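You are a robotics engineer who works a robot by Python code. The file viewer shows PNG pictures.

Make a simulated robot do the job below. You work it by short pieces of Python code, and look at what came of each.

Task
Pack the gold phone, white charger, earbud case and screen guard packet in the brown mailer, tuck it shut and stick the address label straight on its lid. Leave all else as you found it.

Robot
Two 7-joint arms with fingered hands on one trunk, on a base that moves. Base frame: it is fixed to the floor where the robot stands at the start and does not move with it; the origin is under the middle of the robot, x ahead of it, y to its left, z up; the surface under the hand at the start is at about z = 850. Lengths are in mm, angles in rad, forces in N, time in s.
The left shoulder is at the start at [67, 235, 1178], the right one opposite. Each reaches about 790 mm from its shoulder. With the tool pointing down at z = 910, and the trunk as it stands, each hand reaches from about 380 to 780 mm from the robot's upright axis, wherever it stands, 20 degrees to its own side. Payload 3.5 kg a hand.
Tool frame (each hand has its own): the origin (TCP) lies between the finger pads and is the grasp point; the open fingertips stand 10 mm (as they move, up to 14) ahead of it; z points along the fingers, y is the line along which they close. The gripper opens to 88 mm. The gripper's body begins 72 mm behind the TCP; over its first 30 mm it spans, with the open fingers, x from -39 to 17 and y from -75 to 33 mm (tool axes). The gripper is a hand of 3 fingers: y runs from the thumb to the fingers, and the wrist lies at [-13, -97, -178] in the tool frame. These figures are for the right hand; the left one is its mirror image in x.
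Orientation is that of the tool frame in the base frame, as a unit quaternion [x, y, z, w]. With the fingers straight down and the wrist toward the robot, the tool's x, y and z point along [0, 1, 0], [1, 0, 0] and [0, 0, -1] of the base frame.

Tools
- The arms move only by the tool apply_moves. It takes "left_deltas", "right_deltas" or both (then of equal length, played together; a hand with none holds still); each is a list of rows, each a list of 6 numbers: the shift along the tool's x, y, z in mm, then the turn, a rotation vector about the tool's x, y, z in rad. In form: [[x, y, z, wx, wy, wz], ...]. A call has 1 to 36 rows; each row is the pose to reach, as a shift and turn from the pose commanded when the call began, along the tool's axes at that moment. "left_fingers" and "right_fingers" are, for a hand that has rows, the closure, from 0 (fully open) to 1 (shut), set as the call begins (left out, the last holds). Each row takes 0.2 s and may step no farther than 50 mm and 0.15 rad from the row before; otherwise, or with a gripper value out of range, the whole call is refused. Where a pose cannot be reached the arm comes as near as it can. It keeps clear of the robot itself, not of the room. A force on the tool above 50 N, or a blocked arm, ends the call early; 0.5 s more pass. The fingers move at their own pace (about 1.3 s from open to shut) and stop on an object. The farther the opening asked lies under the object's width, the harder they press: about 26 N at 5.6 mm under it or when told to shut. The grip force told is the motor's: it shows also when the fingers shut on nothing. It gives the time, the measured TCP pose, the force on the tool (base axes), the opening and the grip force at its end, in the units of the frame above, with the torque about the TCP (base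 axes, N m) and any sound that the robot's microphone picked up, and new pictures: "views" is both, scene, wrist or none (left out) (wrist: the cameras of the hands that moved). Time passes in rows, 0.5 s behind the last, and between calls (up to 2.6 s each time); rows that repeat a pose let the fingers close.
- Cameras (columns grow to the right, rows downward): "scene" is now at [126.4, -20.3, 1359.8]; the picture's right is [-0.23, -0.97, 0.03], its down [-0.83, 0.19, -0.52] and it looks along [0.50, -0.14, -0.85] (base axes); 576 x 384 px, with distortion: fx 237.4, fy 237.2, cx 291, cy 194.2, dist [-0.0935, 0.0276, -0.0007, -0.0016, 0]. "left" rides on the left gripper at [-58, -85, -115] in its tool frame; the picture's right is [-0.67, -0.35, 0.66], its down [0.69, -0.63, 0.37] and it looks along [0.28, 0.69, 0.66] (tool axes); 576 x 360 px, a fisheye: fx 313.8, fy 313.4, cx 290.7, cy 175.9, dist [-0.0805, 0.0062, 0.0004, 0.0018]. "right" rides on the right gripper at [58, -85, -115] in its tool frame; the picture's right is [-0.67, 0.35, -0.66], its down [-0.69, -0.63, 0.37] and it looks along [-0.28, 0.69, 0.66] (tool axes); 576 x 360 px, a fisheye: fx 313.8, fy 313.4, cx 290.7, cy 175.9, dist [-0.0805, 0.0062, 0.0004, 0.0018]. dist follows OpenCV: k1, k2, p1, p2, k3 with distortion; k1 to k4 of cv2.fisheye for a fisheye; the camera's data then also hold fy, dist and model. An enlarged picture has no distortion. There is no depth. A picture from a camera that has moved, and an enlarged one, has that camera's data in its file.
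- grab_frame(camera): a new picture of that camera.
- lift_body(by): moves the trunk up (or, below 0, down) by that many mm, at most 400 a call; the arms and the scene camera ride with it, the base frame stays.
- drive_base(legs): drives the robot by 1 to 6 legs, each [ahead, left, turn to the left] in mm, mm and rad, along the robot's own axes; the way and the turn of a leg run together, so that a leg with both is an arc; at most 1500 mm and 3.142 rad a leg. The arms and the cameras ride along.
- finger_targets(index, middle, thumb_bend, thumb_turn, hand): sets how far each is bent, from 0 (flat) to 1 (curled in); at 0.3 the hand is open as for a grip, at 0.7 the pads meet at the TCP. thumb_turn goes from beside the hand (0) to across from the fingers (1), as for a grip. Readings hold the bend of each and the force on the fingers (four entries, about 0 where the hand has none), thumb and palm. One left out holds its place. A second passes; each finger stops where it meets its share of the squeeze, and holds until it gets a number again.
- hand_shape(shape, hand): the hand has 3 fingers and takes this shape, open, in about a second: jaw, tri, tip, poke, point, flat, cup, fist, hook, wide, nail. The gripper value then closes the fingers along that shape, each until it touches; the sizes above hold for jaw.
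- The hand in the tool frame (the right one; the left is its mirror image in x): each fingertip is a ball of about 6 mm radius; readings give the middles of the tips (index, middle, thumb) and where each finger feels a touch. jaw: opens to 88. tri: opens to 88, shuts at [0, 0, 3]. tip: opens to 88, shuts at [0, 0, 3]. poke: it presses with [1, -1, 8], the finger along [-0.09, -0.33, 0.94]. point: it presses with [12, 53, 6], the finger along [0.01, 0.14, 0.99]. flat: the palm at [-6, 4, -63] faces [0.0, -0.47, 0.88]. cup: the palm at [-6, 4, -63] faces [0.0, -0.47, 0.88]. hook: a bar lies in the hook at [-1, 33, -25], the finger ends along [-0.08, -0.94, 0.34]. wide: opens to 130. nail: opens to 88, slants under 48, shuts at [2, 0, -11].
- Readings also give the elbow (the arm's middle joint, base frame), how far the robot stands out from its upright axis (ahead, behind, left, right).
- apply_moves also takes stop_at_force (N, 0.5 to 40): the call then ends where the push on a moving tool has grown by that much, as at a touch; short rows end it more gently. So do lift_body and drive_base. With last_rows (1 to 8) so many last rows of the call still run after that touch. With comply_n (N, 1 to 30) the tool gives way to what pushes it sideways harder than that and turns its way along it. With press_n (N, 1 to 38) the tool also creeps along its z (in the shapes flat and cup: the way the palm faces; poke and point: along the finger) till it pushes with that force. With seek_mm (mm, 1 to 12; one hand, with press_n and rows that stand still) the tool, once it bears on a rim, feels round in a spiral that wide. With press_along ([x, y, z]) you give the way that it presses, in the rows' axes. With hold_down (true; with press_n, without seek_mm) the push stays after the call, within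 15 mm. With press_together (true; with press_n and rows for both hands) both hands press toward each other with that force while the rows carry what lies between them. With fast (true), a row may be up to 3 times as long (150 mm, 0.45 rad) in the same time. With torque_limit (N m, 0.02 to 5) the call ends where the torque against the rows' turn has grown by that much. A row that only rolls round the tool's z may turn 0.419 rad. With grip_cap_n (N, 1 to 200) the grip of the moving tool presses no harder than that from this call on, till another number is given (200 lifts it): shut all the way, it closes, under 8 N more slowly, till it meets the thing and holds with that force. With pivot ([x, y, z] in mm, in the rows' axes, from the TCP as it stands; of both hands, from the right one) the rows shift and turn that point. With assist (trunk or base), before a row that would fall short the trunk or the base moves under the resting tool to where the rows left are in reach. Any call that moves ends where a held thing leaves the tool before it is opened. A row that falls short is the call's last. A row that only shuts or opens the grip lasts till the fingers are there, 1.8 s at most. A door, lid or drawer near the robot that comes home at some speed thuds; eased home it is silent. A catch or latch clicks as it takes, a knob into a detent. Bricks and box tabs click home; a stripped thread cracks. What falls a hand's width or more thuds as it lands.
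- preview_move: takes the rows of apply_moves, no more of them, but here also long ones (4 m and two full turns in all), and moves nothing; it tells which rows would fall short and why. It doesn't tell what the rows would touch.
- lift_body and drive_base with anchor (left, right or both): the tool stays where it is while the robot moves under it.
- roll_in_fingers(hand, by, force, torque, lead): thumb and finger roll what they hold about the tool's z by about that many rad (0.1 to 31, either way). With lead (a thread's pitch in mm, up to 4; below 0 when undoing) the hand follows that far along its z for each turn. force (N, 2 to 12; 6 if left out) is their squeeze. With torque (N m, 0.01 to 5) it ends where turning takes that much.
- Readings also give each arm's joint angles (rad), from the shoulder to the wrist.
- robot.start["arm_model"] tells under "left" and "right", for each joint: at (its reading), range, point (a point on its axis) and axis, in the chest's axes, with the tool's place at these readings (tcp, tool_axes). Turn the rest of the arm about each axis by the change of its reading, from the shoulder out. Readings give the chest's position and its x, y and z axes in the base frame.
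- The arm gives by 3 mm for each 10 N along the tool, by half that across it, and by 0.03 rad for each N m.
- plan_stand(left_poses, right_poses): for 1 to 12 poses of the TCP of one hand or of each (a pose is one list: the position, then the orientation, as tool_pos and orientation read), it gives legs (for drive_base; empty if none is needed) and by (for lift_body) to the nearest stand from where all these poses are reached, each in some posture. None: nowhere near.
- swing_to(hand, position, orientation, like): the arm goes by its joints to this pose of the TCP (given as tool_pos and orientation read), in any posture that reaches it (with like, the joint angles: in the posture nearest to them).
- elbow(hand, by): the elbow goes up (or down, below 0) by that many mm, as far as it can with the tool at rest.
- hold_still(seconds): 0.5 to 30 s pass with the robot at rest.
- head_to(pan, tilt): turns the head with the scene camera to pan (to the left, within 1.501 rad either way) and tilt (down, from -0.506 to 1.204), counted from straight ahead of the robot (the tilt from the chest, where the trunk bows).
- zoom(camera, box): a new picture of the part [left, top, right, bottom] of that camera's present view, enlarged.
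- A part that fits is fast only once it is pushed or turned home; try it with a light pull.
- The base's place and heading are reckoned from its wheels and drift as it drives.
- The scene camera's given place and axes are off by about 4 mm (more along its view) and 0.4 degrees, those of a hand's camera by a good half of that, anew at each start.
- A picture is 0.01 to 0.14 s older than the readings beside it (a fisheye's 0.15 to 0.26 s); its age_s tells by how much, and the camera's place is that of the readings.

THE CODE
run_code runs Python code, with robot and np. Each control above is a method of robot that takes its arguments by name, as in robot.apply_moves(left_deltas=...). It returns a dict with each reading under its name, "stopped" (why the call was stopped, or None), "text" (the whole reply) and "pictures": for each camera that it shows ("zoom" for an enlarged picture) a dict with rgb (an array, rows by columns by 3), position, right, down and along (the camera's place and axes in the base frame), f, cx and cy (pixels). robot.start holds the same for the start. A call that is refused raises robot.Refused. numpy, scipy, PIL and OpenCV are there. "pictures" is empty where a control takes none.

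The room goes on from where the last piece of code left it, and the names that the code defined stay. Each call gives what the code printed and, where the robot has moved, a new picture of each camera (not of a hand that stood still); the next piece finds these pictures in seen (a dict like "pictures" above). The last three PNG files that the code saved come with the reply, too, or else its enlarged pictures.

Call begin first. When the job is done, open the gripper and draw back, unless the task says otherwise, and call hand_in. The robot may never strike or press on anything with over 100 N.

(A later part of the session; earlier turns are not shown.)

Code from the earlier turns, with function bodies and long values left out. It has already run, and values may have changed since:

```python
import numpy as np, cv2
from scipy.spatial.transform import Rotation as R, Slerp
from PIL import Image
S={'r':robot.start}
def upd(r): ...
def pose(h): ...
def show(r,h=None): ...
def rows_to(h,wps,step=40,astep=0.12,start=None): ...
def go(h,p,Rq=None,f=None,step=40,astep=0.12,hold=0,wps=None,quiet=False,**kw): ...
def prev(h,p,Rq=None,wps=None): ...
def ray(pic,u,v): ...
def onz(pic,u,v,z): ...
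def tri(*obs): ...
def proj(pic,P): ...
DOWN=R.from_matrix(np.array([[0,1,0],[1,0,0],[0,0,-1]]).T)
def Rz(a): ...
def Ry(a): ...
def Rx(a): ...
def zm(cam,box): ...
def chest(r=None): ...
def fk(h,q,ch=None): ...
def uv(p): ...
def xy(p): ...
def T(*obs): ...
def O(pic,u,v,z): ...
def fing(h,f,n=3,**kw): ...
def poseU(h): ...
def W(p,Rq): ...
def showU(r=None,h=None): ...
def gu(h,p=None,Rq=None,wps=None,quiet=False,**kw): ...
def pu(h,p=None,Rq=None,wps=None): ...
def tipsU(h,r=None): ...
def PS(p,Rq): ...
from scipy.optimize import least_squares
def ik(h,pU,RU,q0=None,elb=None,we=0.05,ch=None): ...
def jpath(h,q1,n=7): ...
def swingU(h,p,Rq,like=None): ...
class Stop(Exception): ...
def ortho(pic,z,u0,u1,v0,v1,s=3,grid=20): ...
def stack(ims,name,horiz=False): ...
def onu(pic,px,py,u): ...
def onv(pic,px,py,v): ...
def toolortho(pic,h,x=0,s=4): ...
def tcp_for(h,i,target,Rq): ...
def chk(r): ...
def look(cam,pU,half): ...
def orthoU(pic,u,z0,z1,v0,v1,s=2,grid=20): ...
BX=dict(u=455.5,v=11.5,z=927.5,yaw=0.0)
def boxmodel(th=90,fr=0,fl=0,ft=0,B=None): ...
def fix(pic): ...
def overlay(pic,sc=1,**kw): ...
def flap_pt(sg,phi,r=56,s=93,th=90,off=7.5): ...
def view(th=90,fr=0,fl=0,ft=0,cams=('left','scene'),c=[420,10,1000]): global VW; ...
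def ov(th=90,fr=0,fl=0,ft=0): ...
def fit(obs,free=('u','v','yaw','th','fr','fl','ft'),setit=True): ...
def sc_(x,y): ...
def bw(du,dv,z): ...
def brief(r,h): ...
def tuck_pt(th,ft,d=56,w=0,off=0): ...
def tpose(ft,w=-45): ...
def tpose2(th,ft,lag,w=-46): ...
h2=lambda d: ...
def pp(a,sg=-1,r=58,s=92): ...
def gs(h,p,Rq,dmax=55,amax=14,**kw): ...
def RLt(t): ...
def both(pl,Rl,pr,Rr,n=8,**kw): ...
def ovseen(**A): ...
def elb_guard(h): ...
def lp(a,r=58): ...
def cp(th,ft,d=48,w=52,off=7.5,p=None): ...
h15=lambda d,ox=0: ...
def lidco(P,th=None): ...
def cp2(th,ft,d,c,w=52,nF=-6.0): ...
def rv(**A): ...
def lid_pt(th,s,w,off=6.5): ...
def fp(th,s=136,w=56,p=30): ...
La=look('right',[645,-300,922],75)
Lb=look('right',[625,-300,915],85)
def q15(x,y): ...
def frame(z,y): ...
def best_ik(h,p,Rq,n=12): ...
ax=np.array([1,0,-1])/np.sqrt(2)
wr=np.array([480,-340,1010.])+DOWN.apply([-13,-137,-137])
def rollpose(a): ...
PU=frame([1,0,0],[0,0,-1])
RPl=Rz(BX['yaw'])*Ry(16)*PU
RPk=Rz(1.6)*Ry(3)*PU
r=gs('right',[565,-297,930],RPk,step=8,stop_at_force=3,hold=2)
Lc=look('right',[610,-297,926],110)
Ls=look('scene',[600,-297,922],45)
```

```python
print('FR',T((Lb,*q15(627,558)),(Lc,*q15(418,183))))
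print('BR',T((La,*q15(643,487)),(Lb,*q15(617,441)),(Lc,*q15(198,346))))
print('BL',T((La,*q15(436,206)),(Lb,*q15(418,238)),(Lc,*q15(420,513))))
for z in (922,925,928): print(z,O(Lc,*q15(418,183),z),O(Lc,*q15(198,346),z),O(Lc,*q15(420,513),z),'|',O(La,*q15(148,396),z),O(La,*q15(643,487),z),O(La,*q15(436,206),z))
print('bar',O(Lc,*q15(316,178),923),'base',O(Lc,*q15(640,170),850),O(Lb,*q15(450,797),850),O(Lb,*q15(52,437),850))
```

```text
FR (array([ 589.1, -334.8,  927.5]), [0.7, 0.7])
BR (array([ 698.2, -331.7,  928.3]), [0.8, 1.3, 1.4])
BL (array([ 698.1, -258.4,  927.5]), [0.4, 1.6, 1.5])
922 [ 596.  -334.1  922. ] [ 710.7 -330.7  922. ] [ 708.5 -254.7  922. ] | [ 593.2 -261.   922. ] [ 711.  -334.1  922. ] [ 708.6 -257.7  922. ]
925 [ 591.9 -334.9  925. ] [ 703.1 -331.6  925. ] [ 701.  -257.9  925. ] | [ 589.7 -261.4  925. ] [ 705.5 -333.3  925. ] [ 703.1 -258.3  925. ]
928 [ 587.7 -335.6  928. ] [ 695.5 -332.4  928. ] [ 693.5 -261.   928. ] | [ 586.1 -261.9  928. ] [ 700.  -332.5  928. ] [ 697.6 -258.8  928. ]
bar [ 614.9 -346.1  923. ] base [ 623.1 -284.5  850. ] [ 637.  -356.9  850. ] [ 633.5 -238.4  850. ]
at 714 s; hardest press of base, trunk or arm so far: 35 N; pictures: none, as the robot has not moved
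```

```python
r=chk(gu('right',[595,-298.5,927.5],RPk,step=3,stop_at_force=2,hold=2)); print(tipsU('right'))
r=fing('right',0.85,4,grip_cap_n=12); brief(r,'right'); print(tipsU('right'))
Lc=look('right',[610,-297,926],100); Ll=look('left',[610,-297,926],30)
stack([Image.fromarray(Lc['rgb']).resize((864,864),Image.LANCZOS),Image.fromarray(Ll['rgb']).resize((864,864),Image.LANCZOS)],'a.png',True)
```

```text
right uv [ 595.1 -298.7  927.3] z [ 1.    0.03 -0.05] y [-0.05  0.   -1.  ] F [-0.1  0.3 -0.4] w 28.1 gf 0.1 ff [0.0, 0.1, 0.0, 0.1, 0.1, 0.0] elb [ 324. -560. 1088.]
  stopped: None {'left_mean force': [-0.12, 0.08, 0.07], 'right_mean force': [-0.32, -0.2, 0.16], "right joints allow a turn about the tool's z of": [3.316, -3.491]}
[[ 597.5 -303.1  907.1]
 [ 597.5 -289.3  907.7]
 [ 599.6 -299.3  948.1]]
[ 595. -299.  927.] F [-0.1 -0.  -0. ] ff [0.1, 0.0, 0.1, 0.0, 0.0, 0.0] None 
[[ 597.6 -303.1  914.9]
 [ 596.8 -290.6  914.2]
 [ 598.5 -298.8  939.2]]
at 719 s; hardest press of base, trunk or arm so far: 35 N; pictures: scene, right, a.png
```

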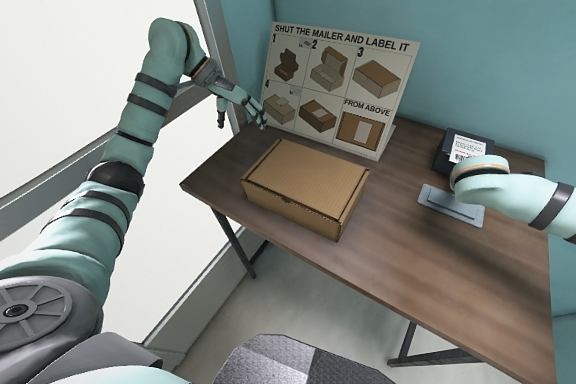

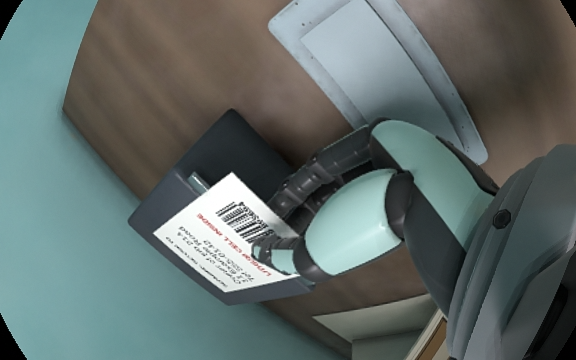

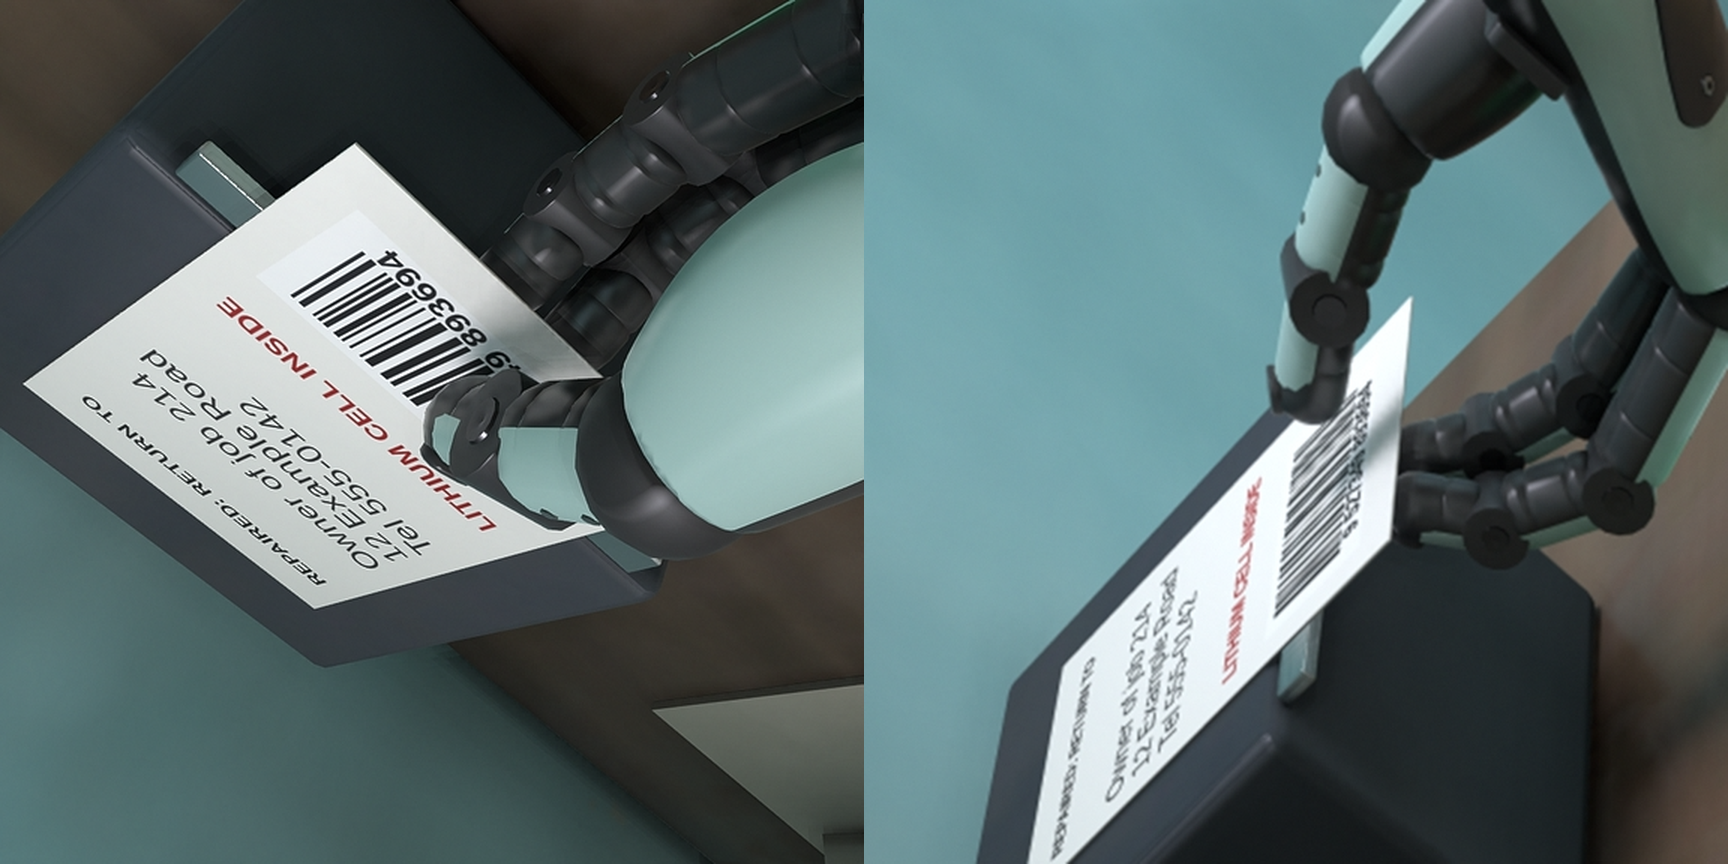

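```python
def lv(c=None,half=100,hl=35):
    global Lc,Ll
    c=poseU('right')[0]+[25,0,0] if c is None else c
    Lc=look('right',c,half); Ll=look('left',c,hl)
    stack([Image.fromarray(Lc['rgb']).resize((720,720),Image.LANCZOS),Image.fromarray(Ll['rgb']).resize((720,720),Image.LANCZOS)],'a.png',True)
r=fing('right',1.0,5,grip_cap_n=12); brief(r,'right'); print(tipsU('right'),r['right_grip_width'])
lv(); Image.open('a.png').save('b.png')
p,Rq=poseU('right')
r=gu('right',p+[-12,0,3],Rq,step=2,stop_at_force=7,hold=3); print(tipsU('right'))
lv()
```

```text
[ 595. -299.  927.] F [ 0.   0.1 -0.1] ff [6.5, 4.3, 0.0, 0.0, 11.0, 0.0] [[3.6, 1.4, 3.1], [-8.9, 0.8, 2.8], [-0.9, 1.5, 3.4]] 
[[ 598.1 -303.3  922.3]
 [ 597.4 -289.4  923.7]
 [ 597.5 -299.   930.1]] 0.0
right uv [ 583.  -297.   930.3] z [ 1.    0.02 -0.05] y [-0.06  0.   -1.  ] F [-0.1  0.4 -0.9] w 0.0 gf 12.2 ff [6.7, 4.3, 0.0, 0.0, 10.7, 0.0] elb [ 323. -560. 1090.]
  stopped: None {'left_mean force': [-0.21, -0.01, 0.11], 'right_mean force': [-0.05, -0.33, -0.25], 'right_touch': [[4.4, 1.8, 2.4], [-9.5, 1.3, 2.8], [0.6, 0.9, 2.4]], "right joints allow a turn about the tool's z of": [3.142, -3.491]}
[[ 586.  -301.4  925.3]
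 [ 585.4 -287.5  926.7]
 [ 585.5 -297.1  933.1]]
at 723 s; hardest press of base, trunk or arm so far: 35 N; pictures: scene, right, b.png, a.png
```

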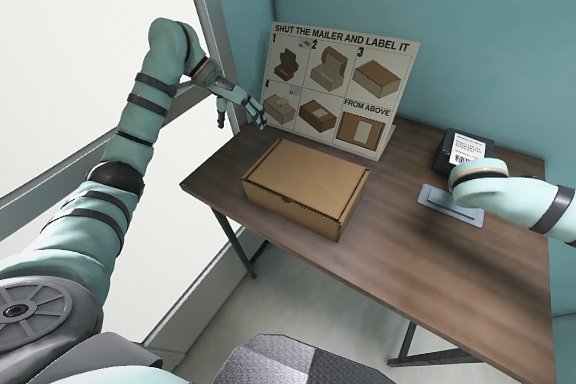

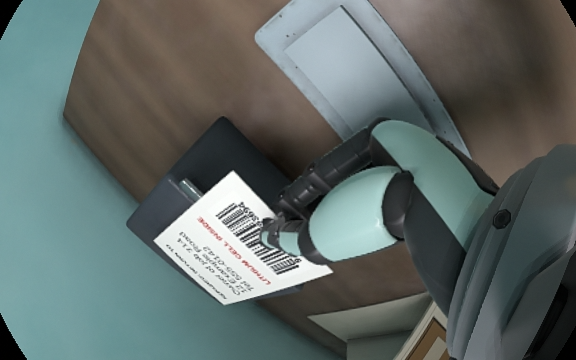

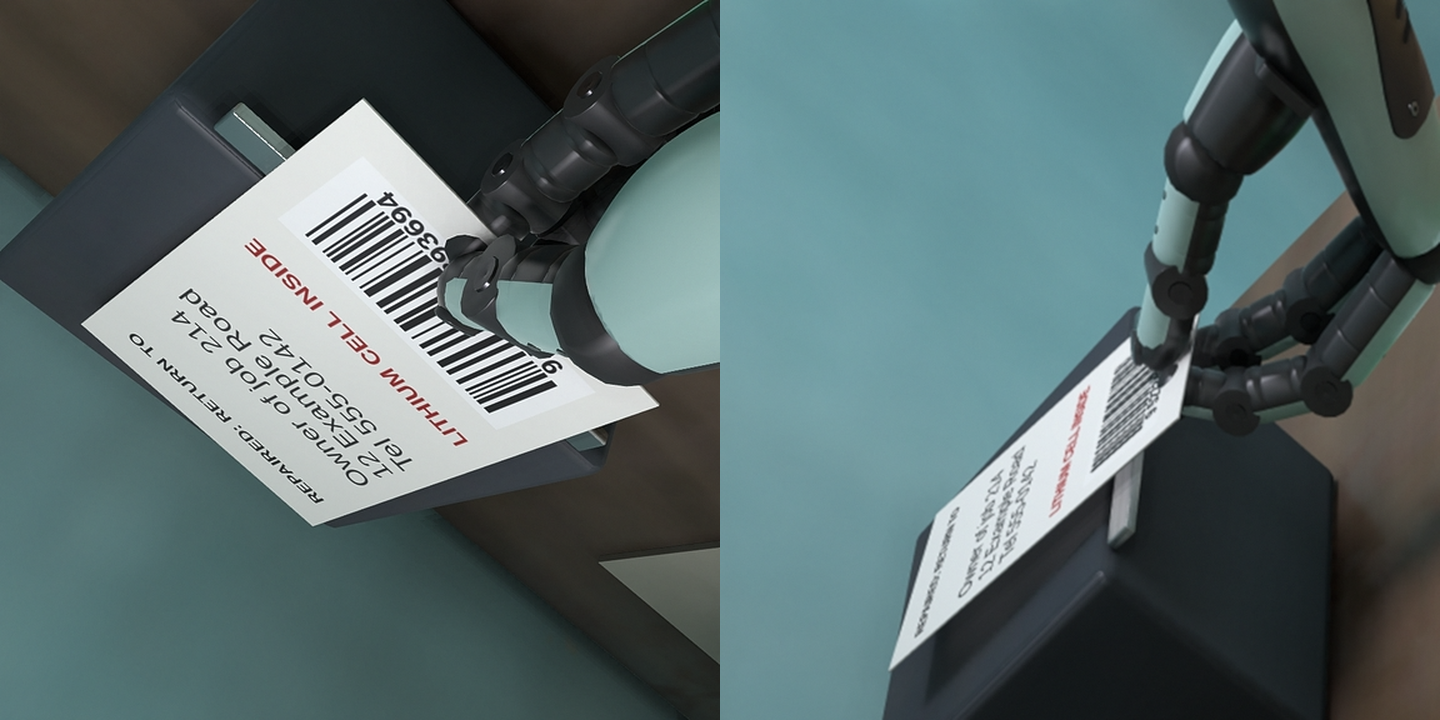

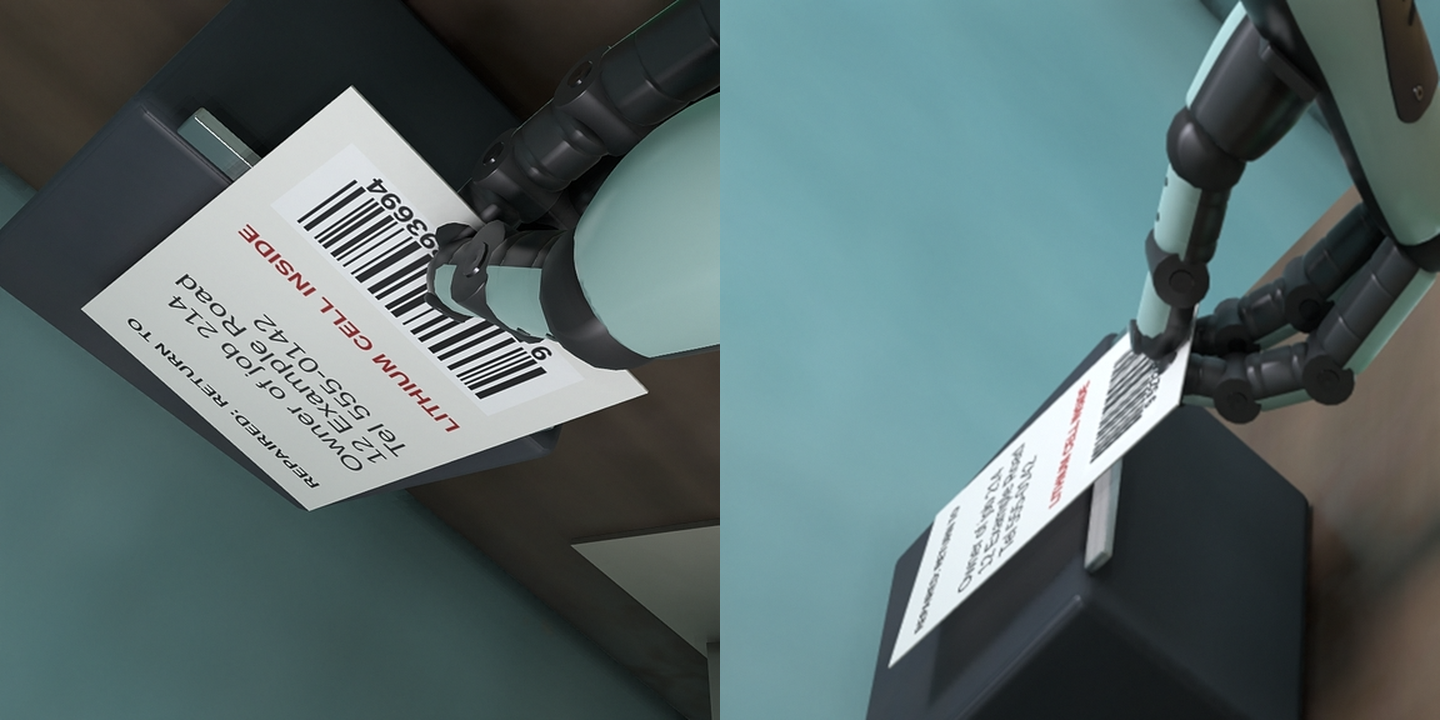

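```python
r=robot.hold_still(seconds=0.5)
print(r['text'][:1500])
import inspect
ps=robot.grab_frame(camera='scene')['pictures']['scene']
pr=robot.grab_frame(camera='right')['pictures']['right']
pl=robot.grab_frame(camera='left')['pictures']['left']
from PIL import Image
Image.fromarray(ps['rgb']).resize((1152,768),Image.LANCZOS).save('s.png')
Image.fromarray(pr['rgb']).resize((1152,720),Image.LANCZOS).save('r.png')
Image.fromarray(pl['rgb']).resize((1152,720),Image.LANCZOS).save('l.png')
```

```text
time_s: 723.1
left_tool_pos: [335.9, 258.3, 1000.2]
left_orientation: [0.95, 0.312, 0.0, -0.004]
left_contact_force: [-0.7, 0.4, -0.6]
left_mean force: [0.16, -0.14, 0.08]
left_ft_torque: [0.0, -0.03, -0.01]
left_grip_width: 85.5
left_grip_force: 0.0
left_shape: jaw
left_bend: [0.32, 0.3, 0.3, 0.97]
left_finger forces: [0.0, 0.0, 0.0, 0.0, 0.0, 0.0]
left_fingertips: [[-4.8, 49.2, 2.0], [9.6, 50.5, 2.8], [0.1, -49.5, 0.7]]
left_joint angles: [0.981, 0.885, -0.061, 1.381, 2.365, -2.318, -0.051]
left_elbow: [51.6, 263.2, 1032.7]
right_tool_pos: [629.5, -178.1, 930.4]
right_orientation: [0.566, -0.456, 0.43, -0.536]
right_contact_force: [0.5, -0.5, 0.3]
right_mean force: [0.14, -0.43, -0.17]
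right_ft_torque: [-0.01, 0.01, 0.04]
right_grip_width: 0.0
right_grip_force: 11.7
right_shape: jaw
right_bend: [0.7, 0.7, 0.7, 1.0]
right_finger forces: [6.6, 4.2, 0.1, 0.1, 10.8, 0.0]
right_fingertips: [[4.5, 4.8, 3.1], [-9.4, 3.5, 2.8], [0.2, -2.9, 2.3]]
right_touch: [[3.8, 2.2, 3.3], [-9.1, 0.4, 3.3], [-0.2, 1.1, 2.8]]
right_joint angles: [1.314, 0.962, -1.276, 1.827, 0.953, -1.541, -1.136]
right_elbow: [425.2, -486.7, 1089.9]
trunk travel left (down, up): [-208.0, 246.0]
robot x, y, heading: [-37.4, -248.9, 0.422]
stands out: [650.0, 258.0, 503.0, 473.0]
chest position: [-15.4, -235.8, 1130.7]
chest axes: [[0.9003, 0.4032, -0.1641], [-0.4089, 0.9126, -0.0005], [0.1495, 0.0675, 0.9864]]
head pan, tilt: [0.351, 0.75]
hardest press of base, trunk or arm so far: 35 N
stops so far: 4
at 723 s; hardest press of base, trunk or arm so far: 35 N; pictures: scene, s.png, r.png, l.png
```

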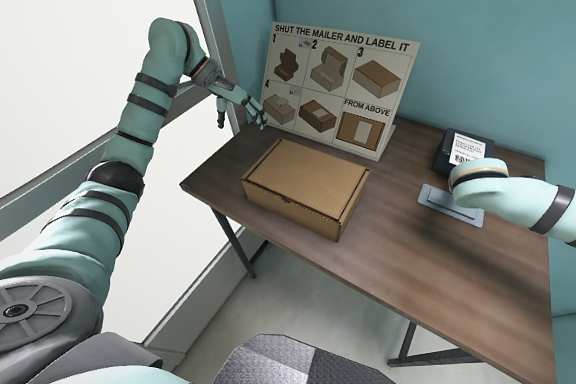

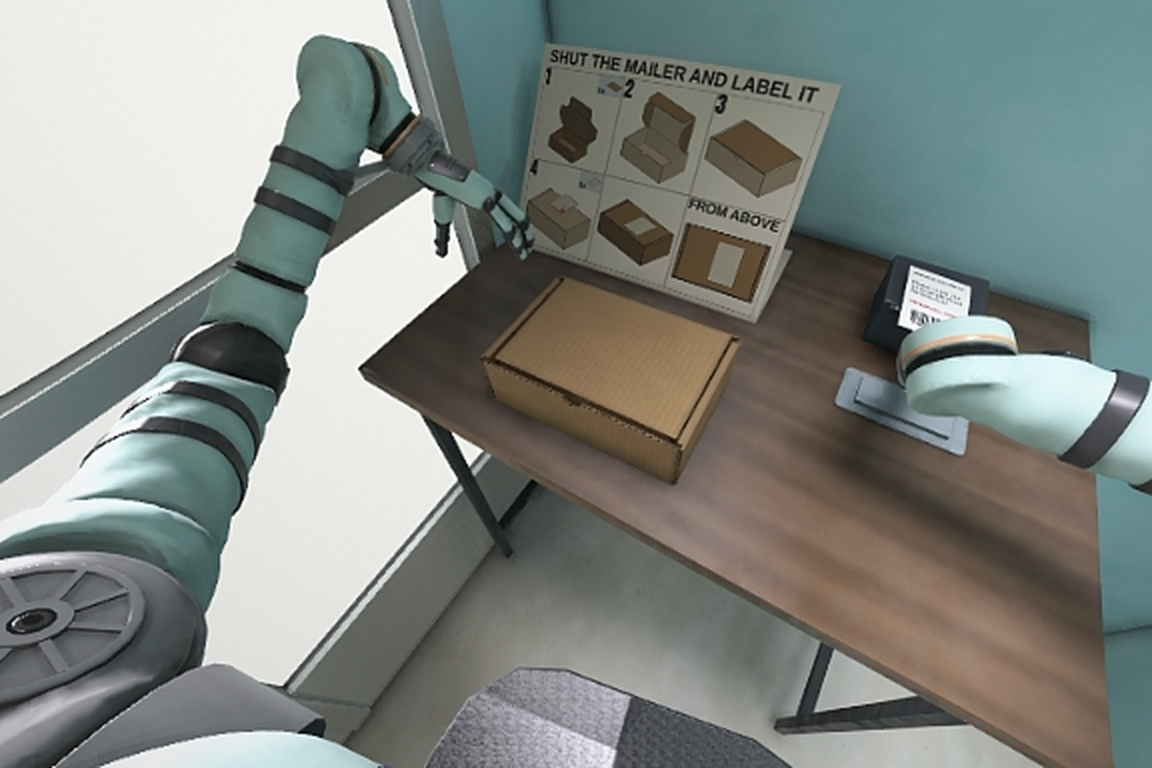

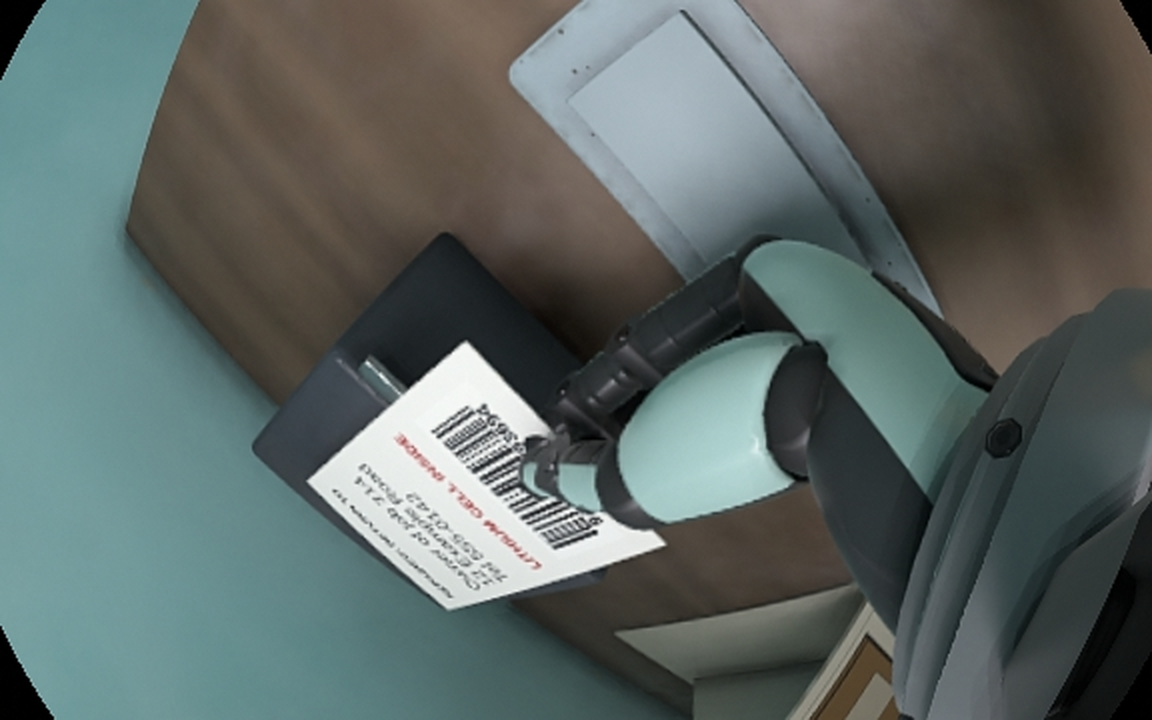

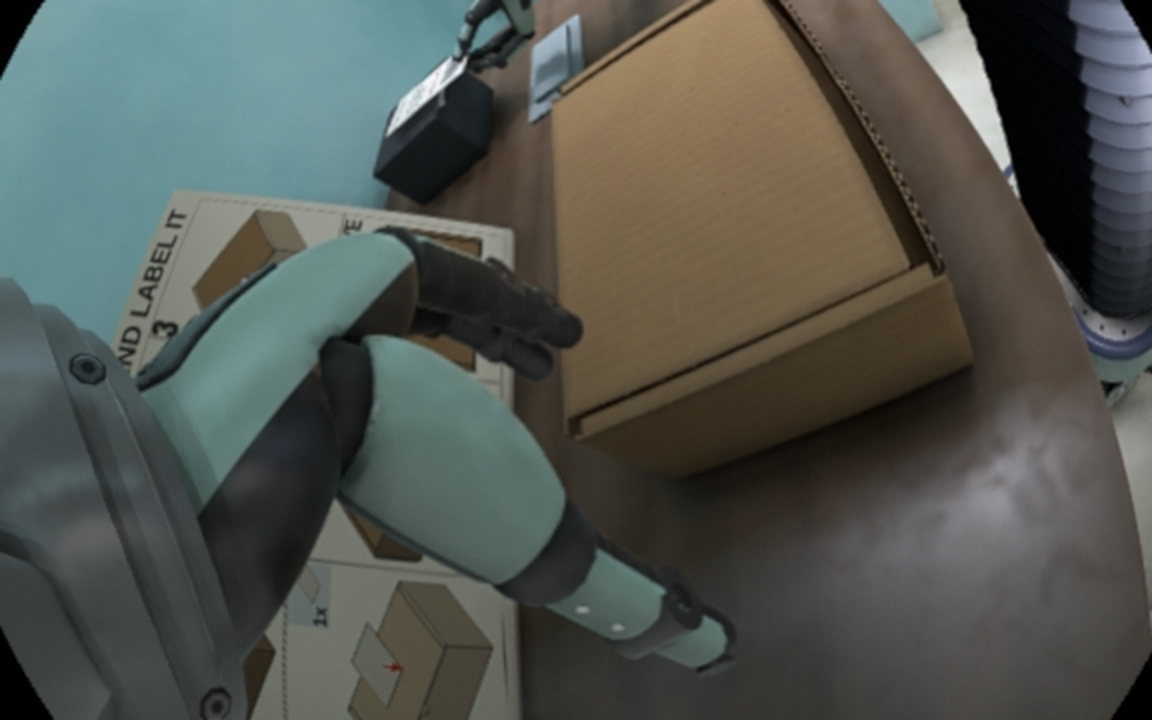

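```python
p0,R0=poseU('right')
print(p0,np.round(R0,3))
r=gu('right',p0+np.array([-5,0,30]),R0,step=6); chk(r)
pr=robot.grab_frame(camera='right')['pictures']['right']
Image.fromarray(pr['rgb']).resize((1152,720),Image.LANCZOS).save('r.png')
print(r['text'][:200])
```

```text
Traceback (most recent call last):
  File "code124", line 2, in <module>
    print(p0,np.round(R0,3))
             ~~~~~~~~^^^^^^
TypeError: Argument 'other' has incorrect type (expected scipy.spatial.transform._rotation.Rotation, got float)
at 723 s; hardest press of base, trunk or arm so far: 35 N; pictures: none, as the robot has not moved
```

```python
p0,R0=poseU('right')
print(p0,np.round(R0.as_matrix(),3))
r=gu('right',p0+np.array([-5,0,30]),R0,step=6); chk(r)
pr=robot.grab_frame(camera='right')['pictures']['right']
Image.fromarray(pr['rgb']).resize((1152,720),Image.LANCZOS).save('r.png')
```

```text
[ 583.016 -296.998  930.3  ] [[ 0.024 -0.055  0.998]
 [-1.     0.002  0.024]
 [-0.003 -0.998 -0.055]]
right uv [ 578.3 -297.9  960.5] z [ 1.    0.02 -0.05] y [-0.06  0.   -1.  ] F [-0.  -0.1 -0.4] w 0.0 gf 11.8 ff [7.1, 4.1, 0.0, 0.0, 11.3, 0.0] elb [ 323. -566. 1107.]
  stopped: None {'right_touch': [[5.4, 1.0, 1.5], [-9.7, 1.0, 1.9], [0.0, -0.6, 3.2]], "right joints allow a turn about the tool's z of": [3.142, -2.618]}
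at 725 s; hardest press of base, trunk or arm so far: 35 N; pictures: scene, right, r.png
```

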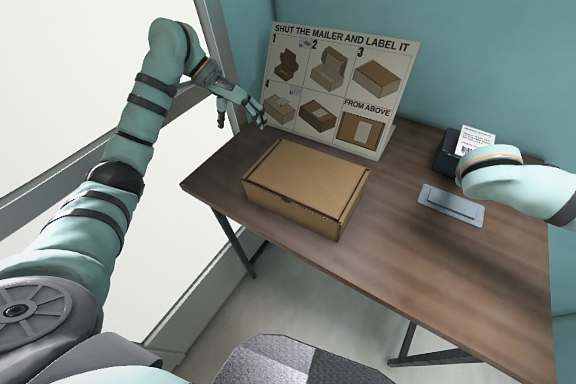

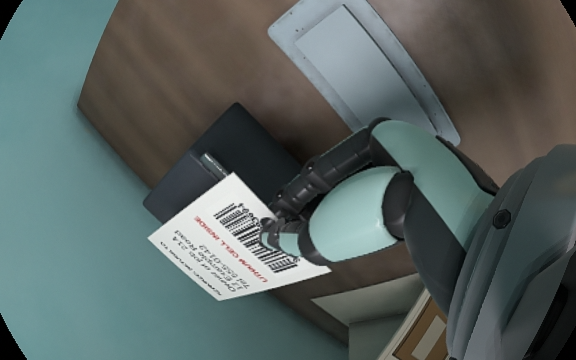

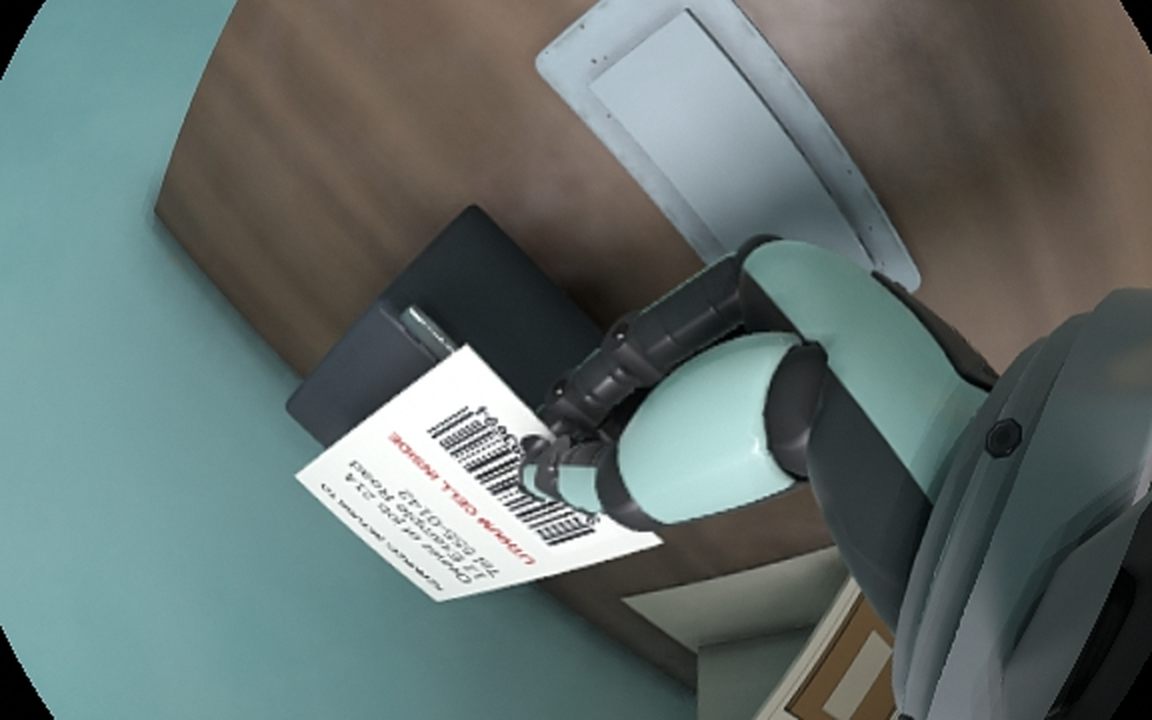

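```python
def rawU(pic,P):
    return proj(pic,P)
r=robot.hold_still(seconds=1.0)
zz=robot.zoom(camera='right',box=[130,150,350,320])['pictures']['zoom']
print(zz['rgb'].shape, zz['f'],zz['cx'],zz['cy'])
Image.fromarray(zz['rgb']).resize((zz['rgb'].shape[1]*2,zz['rgb'].shape[0]*2),Image.LANCZOS).save('a.png')
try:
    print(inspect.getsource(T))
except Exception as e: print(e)
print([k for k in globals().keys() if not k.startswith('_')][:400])
```

```text
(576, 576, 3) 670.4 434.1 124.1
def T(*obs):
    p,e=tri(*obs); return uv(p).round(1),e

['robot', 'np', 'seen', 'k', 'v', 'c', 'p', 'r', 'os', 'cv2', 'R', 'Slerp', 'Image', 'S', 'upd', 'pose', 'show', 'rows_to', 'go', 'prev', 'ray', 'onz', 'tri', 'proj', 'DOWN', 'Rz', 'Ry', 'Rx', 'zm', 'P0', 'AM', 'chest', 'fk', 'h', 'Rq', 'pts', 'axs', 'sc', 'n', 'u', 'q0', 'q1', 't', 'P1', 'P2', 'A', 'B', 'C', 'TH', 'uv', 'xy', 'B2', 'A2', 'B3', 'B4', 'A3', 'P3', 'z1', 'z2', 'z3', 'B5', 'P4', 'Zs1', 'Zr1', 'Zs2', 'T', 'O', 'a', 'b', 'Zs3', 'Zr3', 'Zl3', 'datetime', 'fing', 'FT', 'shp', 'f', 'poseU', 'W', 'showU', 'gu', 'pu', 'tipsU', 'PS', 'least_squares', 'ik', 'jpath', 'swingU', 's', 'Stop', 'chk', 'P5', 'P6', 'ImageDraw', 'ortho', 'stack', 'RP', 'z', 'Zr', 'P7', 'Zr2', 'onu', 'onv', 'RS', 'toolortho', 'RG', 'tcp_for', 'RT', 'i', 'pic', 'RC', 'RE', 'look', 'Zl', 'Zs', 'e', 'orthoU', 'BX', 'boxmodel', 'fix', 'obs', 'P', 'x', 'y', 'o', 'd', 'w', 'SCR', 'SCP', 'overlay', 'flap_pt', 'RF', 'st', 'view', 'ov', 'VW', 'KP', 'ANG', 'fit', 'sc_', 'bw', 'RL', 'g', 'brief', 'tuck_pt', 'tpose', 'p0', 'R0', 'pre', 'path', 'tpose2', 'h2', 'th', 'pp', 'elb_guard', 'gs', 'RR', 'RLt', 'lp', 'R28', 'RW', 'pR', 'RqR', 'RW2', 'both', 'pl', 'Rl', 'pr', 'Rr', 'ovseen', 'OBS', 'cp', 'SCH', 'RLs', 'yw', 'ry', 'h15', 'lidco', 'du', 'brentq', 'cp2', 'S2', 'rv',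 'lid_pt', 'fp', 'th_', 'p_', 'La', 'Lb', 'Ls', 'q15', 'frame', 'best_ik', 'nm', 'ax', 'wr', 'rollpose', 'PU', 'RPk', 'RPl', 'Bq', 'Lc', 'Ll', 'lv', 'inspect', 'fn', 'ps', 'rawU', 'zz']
at 726 s; hardest press of base, trunk or arm so far: 35 N; pictures: scene, a.png
```

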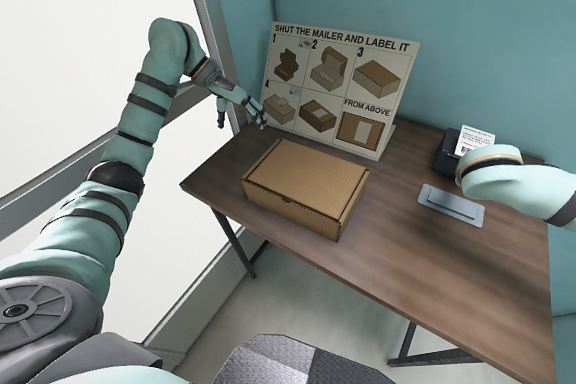

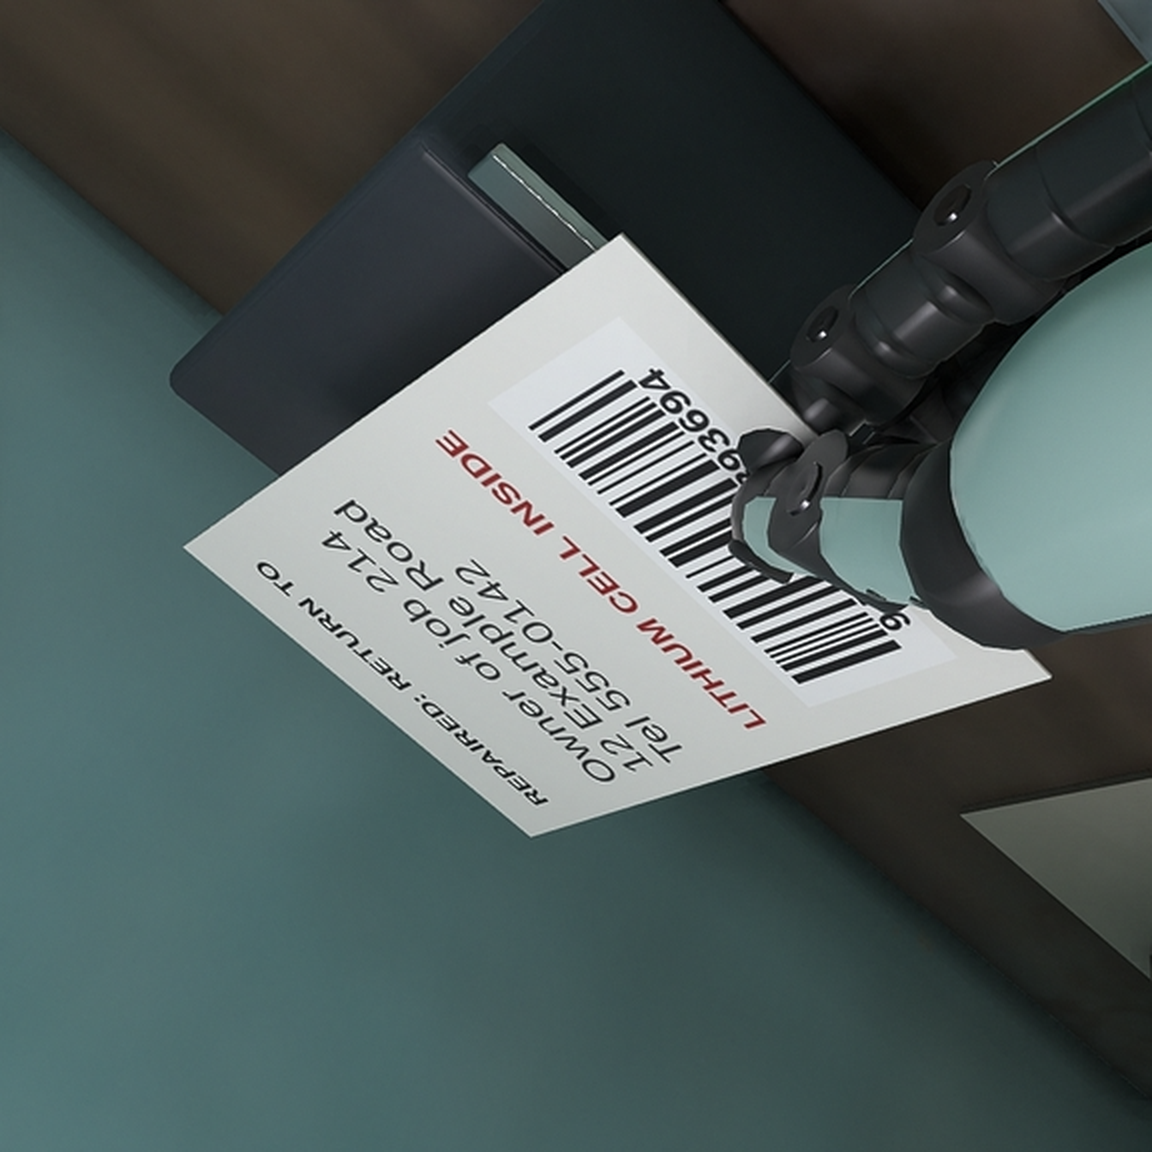

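```python
def labfit(obs,Lw=None,pin=None,x0=None):
    # obs: list of (pic,{corner:(x,y)}); corners NR,NL,FL,FR ; label frame: x along length (away), y left
    def corners(x):
        Rq=R.from_euler('ZYX',x[3:6],degrees=True); L,Wd=(x[6],x[7]) if Lw is None else Lw
        return {k:x[:3]+Rq.apply([a*L/2,b*Wd/2,0]) for k,(a,b) in dict(NR=(-1,-1),NL=(-1,1),FL=(1,1),FR=(1,-1)).items()},Rq
    def res(x):
        C,Rq=corners(x); e=[]
        for pic,d in obs:
            for k,px in d.items():
                e+=list(np.array(proj(pic,xy(C[k]))).ravel()[:2]-np.array(px))
        if pin is not None: e.append(3*np.dot(Rq.apply([0,0,1]),pin-x[:3]))
        if Lw is not None: e+= [x[6]-Lw[0],x[7]-Lw[1]]
        return np.array(e)
    s=least_squares(res,x0); C,Rq=corners(s.x)
    return s.x,C,np.round(s.fun,1)
p0,R0=poseU('right')
pin=p0+R0.apply([0,0.2,2.3])
d=dict(NR=(622/2,234/2),NL=(1050/2,677/2),FL=(531/2,837/2),FR=(183/2,547/2))
x,C,e=labfit([(zz,d)],pin=pin,x0=np.r_[p0+[45,0,0],0,0,0,111,74])
print(x.round(1),{k:v.round(1) for k,v in C.items()},e)
print({k:R0.inv().apply(v-p0).round(1) for k,v in C.items()})
```

```text
[ 624.3 -298.2  963.     0.1   -3.7    2.2  107.5   72. ] {'NR': array([ 570.8, -334.3,  958.1]), 'NL': array([ 570.5, -262.3,  960.9]), 'FL': array([ 677.8, -262.1,  967.9]), 'FR': array([ 678.1, -334.1,  965.1])} [-0.1  0.1  0.1 -0.1 -0.1  0.1  0.  -0.2 -0. ]
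{'NR': array([36.2,  2.7, -8.2]), 'NL': array([-35.7,   0.1,  -6.9]), 'FL': array([-33.4, -12.8,  99.8]), 'FR': array([ 38.5, -10.2,  98.6])}
at 726 s; hardest press of base, trunk or arm so far: 35 N; pictures: none, as the robot has not moved
```

```python
LABH={k:R0.inv().apply(v-p0) for k,v in C.items()}
RLAB=R0.inv()*R.from_euler('ZYX',x[3:6],degrees=True)   # label frame in the tool frame
print(pu('right',wps=[((520,-297,995),R0),((400,-170,1005),Rz(1.6)*Ry(10)*PU),((334,14,1005),Rz(1.6)*Ry(22)*PU)]))
r=gs('right',(520,-297,995),R0,step=12)
r=gs('right',(400,-170,1005),Rz(1.6)*Ry(10)*PU,step=12)
```

```text
every row is in reach
right fingertips at the last pose, as now bent (base frame): [[327.0, 73.0, 999.0], [325.0, 88.0, 1000.0], [328.0, 79.0, 1008.0]]
{'stopped': None, 'text': 'every row is in reach\nright fingertips at the last pose, as now bent (base frame): [[327.0, 73.0, 999.0], [325.0, 88.0, 1000.0], [328.0, 79.0, 1008.0]]', 'every row is in reach': '', 'right fingertips at the last pose, as now bent (base frame)': [[327.0, 73.0, 999.0], [325.0, 88.0, 1000.0], [328.0, 79.0, 1008.0]], 'pictures': {}}
right uv [ 519.7 -297.3  995.6] z [ 1.    0.03 -0.05] y [-0.06  0.   -1.  ] F [-0.3  0.2  1. ] w 0.0 gf 11.2 ff [6.6, 5.0, 0.0, 0.1, 11.5, 0.0] elb [ 321. -578. 1125.]
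  stopped: None {'right_touch': [[5.0, 1.4, 1.5], [-8.1, -0.7, 3.0], [0.7, -0.3, 3.4]], "right joints allow a turn about the tool's z of": [2.793, -2.269]}
right uv [ 400.6 -170.  1006.8] z [ 0.98  0.04 -0.18] y [-0.18 -0.01 -0.98] F [1. 0. 0.] w 0.0 gf 12.0 ff [6.6, 4.7, 0.0, 0.0, 11.1, 0.0] elb [ 349. -427. 1164.]
  stopped: None {'right_touch': [[5.4, 0.0, 3.4], [-8.1, -0.7, 2.4], [-0.1, 0.1, 3.2]], "right joints allow a turn about the tool's z of": [3.665, -1.571]}
at 733 s; hardest press of base, trunk or arm so far: 35 N; pictures: scene, right
```

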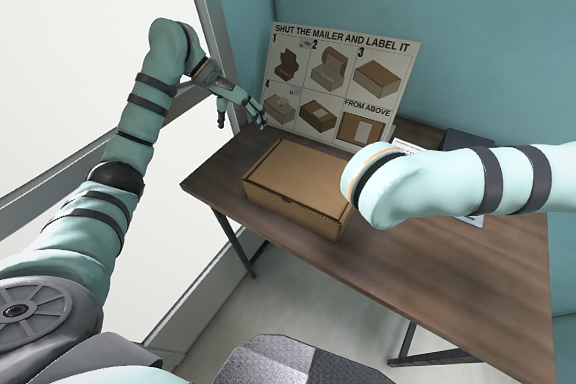

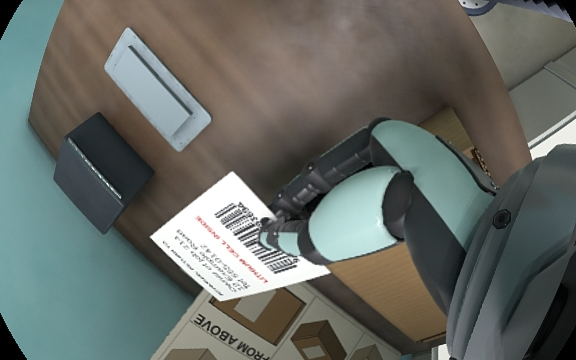

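```python
Zl=robot.zoom(camera='left',box=[230,0,530,260])['pictures']['zoom']
Pl=robot.grab_frame(camera='left')['pictures']['left']
im=ortho(Zl,928,270,490,-130,160,s=4,grid=20); im.save('a.png')
Image.fromarray(Zl['rgb']).resize((Zl['rgb'].shape[1]*2,Zl['rgb'].shape[0]*2),Image.LANCZOS).save('b.png')
print(Zl['rgb'].shape)
```

```text
(576, 576, 3)
at 733 s; hardest press of base, trunk or arm so far: 35 N; pictures: a.png, b.png
```

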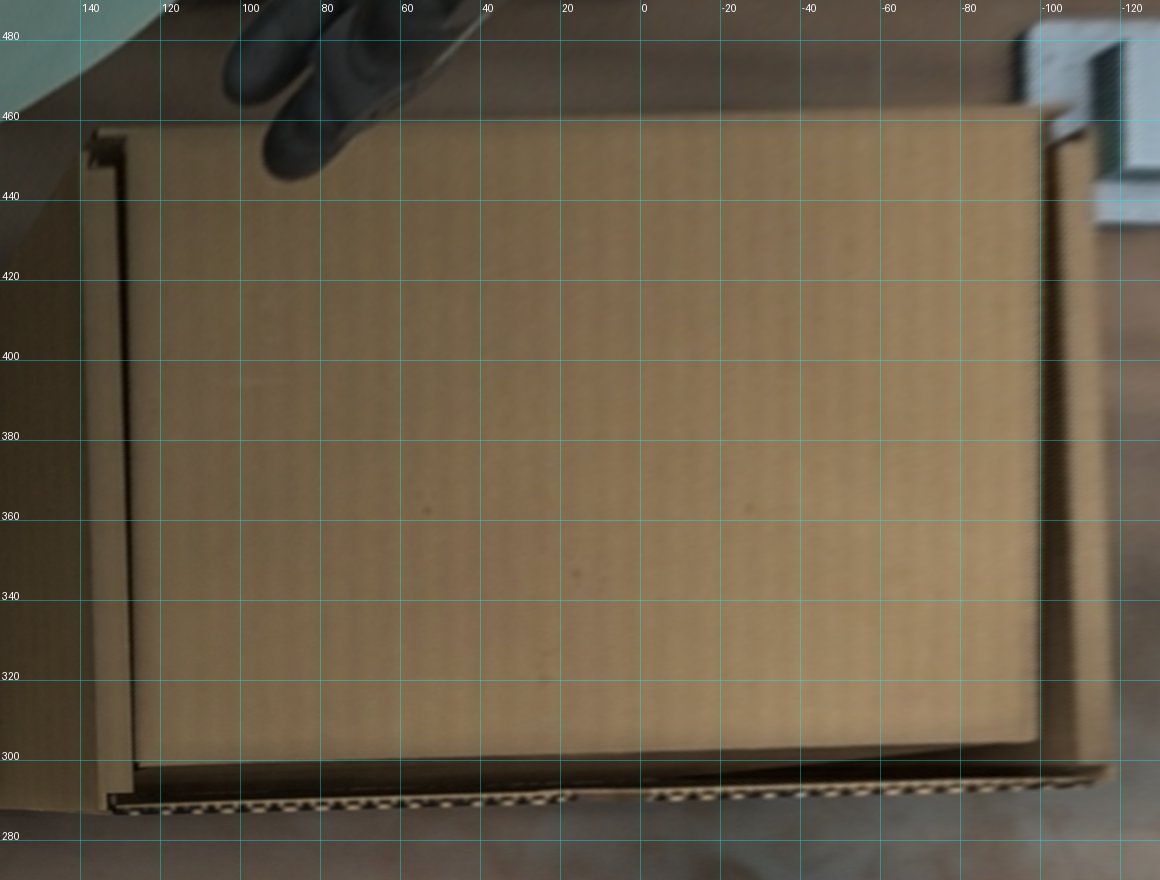

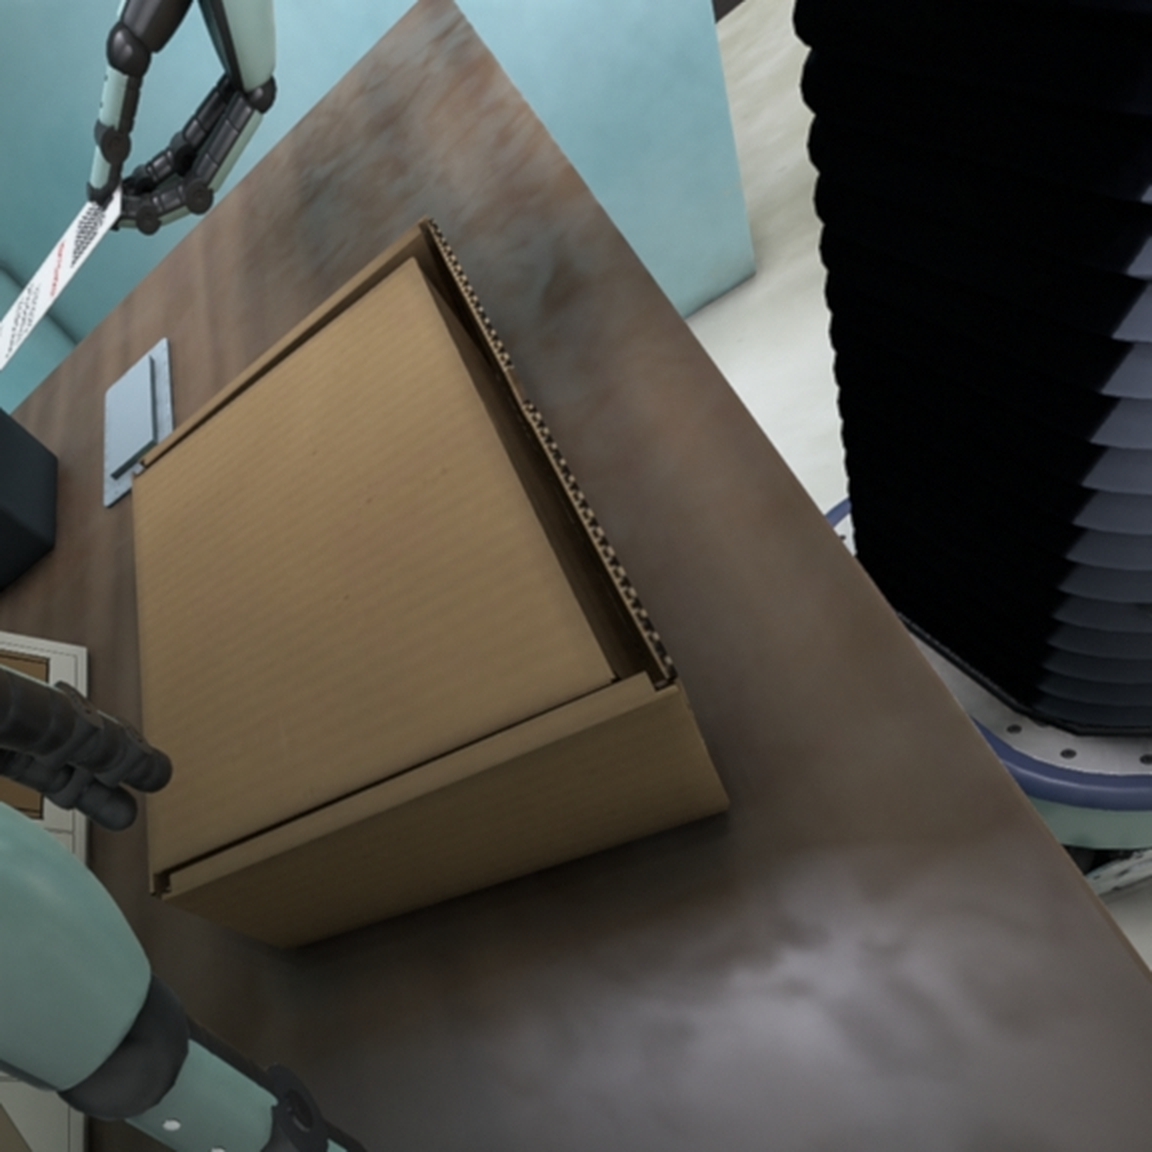

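```python
LC=np.array([381,14.,926.]); LYAW=1.5
def lab_pose(pitch,far,yaw=None,roll=0):
    # tool pose for label pitched down by `pitch` with the far-edge middle at `far`
    yaw=LYAW if yaw is None else yaw
    Rl_=Rz(yaw)*Ry(pitch)*Rx(roll)
    Rt=Rl_*RLAB.inv()
    fm=(LABH['FL']+LABH['FR'])/2
    return np.array(far,float)-Rt.apply(fm),Rt
far=LC+Rz(LYAW).apply([54,0,0])
p,Rt=lab_pose(18,far+[0,0,40]); print(p,Rt.as_matrix().round(2))
r=gs('right',p,Rt,step=12)
lv(c=p+[45,0,-15],half=125,hl=130)
```

```text
[340.169  13.36  997.314] [[ 0.06 -0.42  0.91]
 [-1.   -0.05  0.04]
 [ 0.03 -0.91 -0.42]]
right uv [341.7  15.1 997.4] z [ 0.91  0.03 -0.42] y [-0.42 -0.05 -0.91] F [0.6 0.2 0.1] w 0.0 gf 12.6 ff [6.7, 4.4, 0.0, 0.1, 11.1, 0.0] elb [ 284. -256. 1155.]
  stopped: None {'right_touch': [[3.9, 1.1, 2.8], [-7.9, -0.5, 2.6], [0.6, -0.1, 2.7]], "right joints allow a turn about the tool's z of": [3.142, -0.349]}
at 739 s; hardest press of base, trunk or arm so far: 35 N; pictures: scene, right, a.png
```

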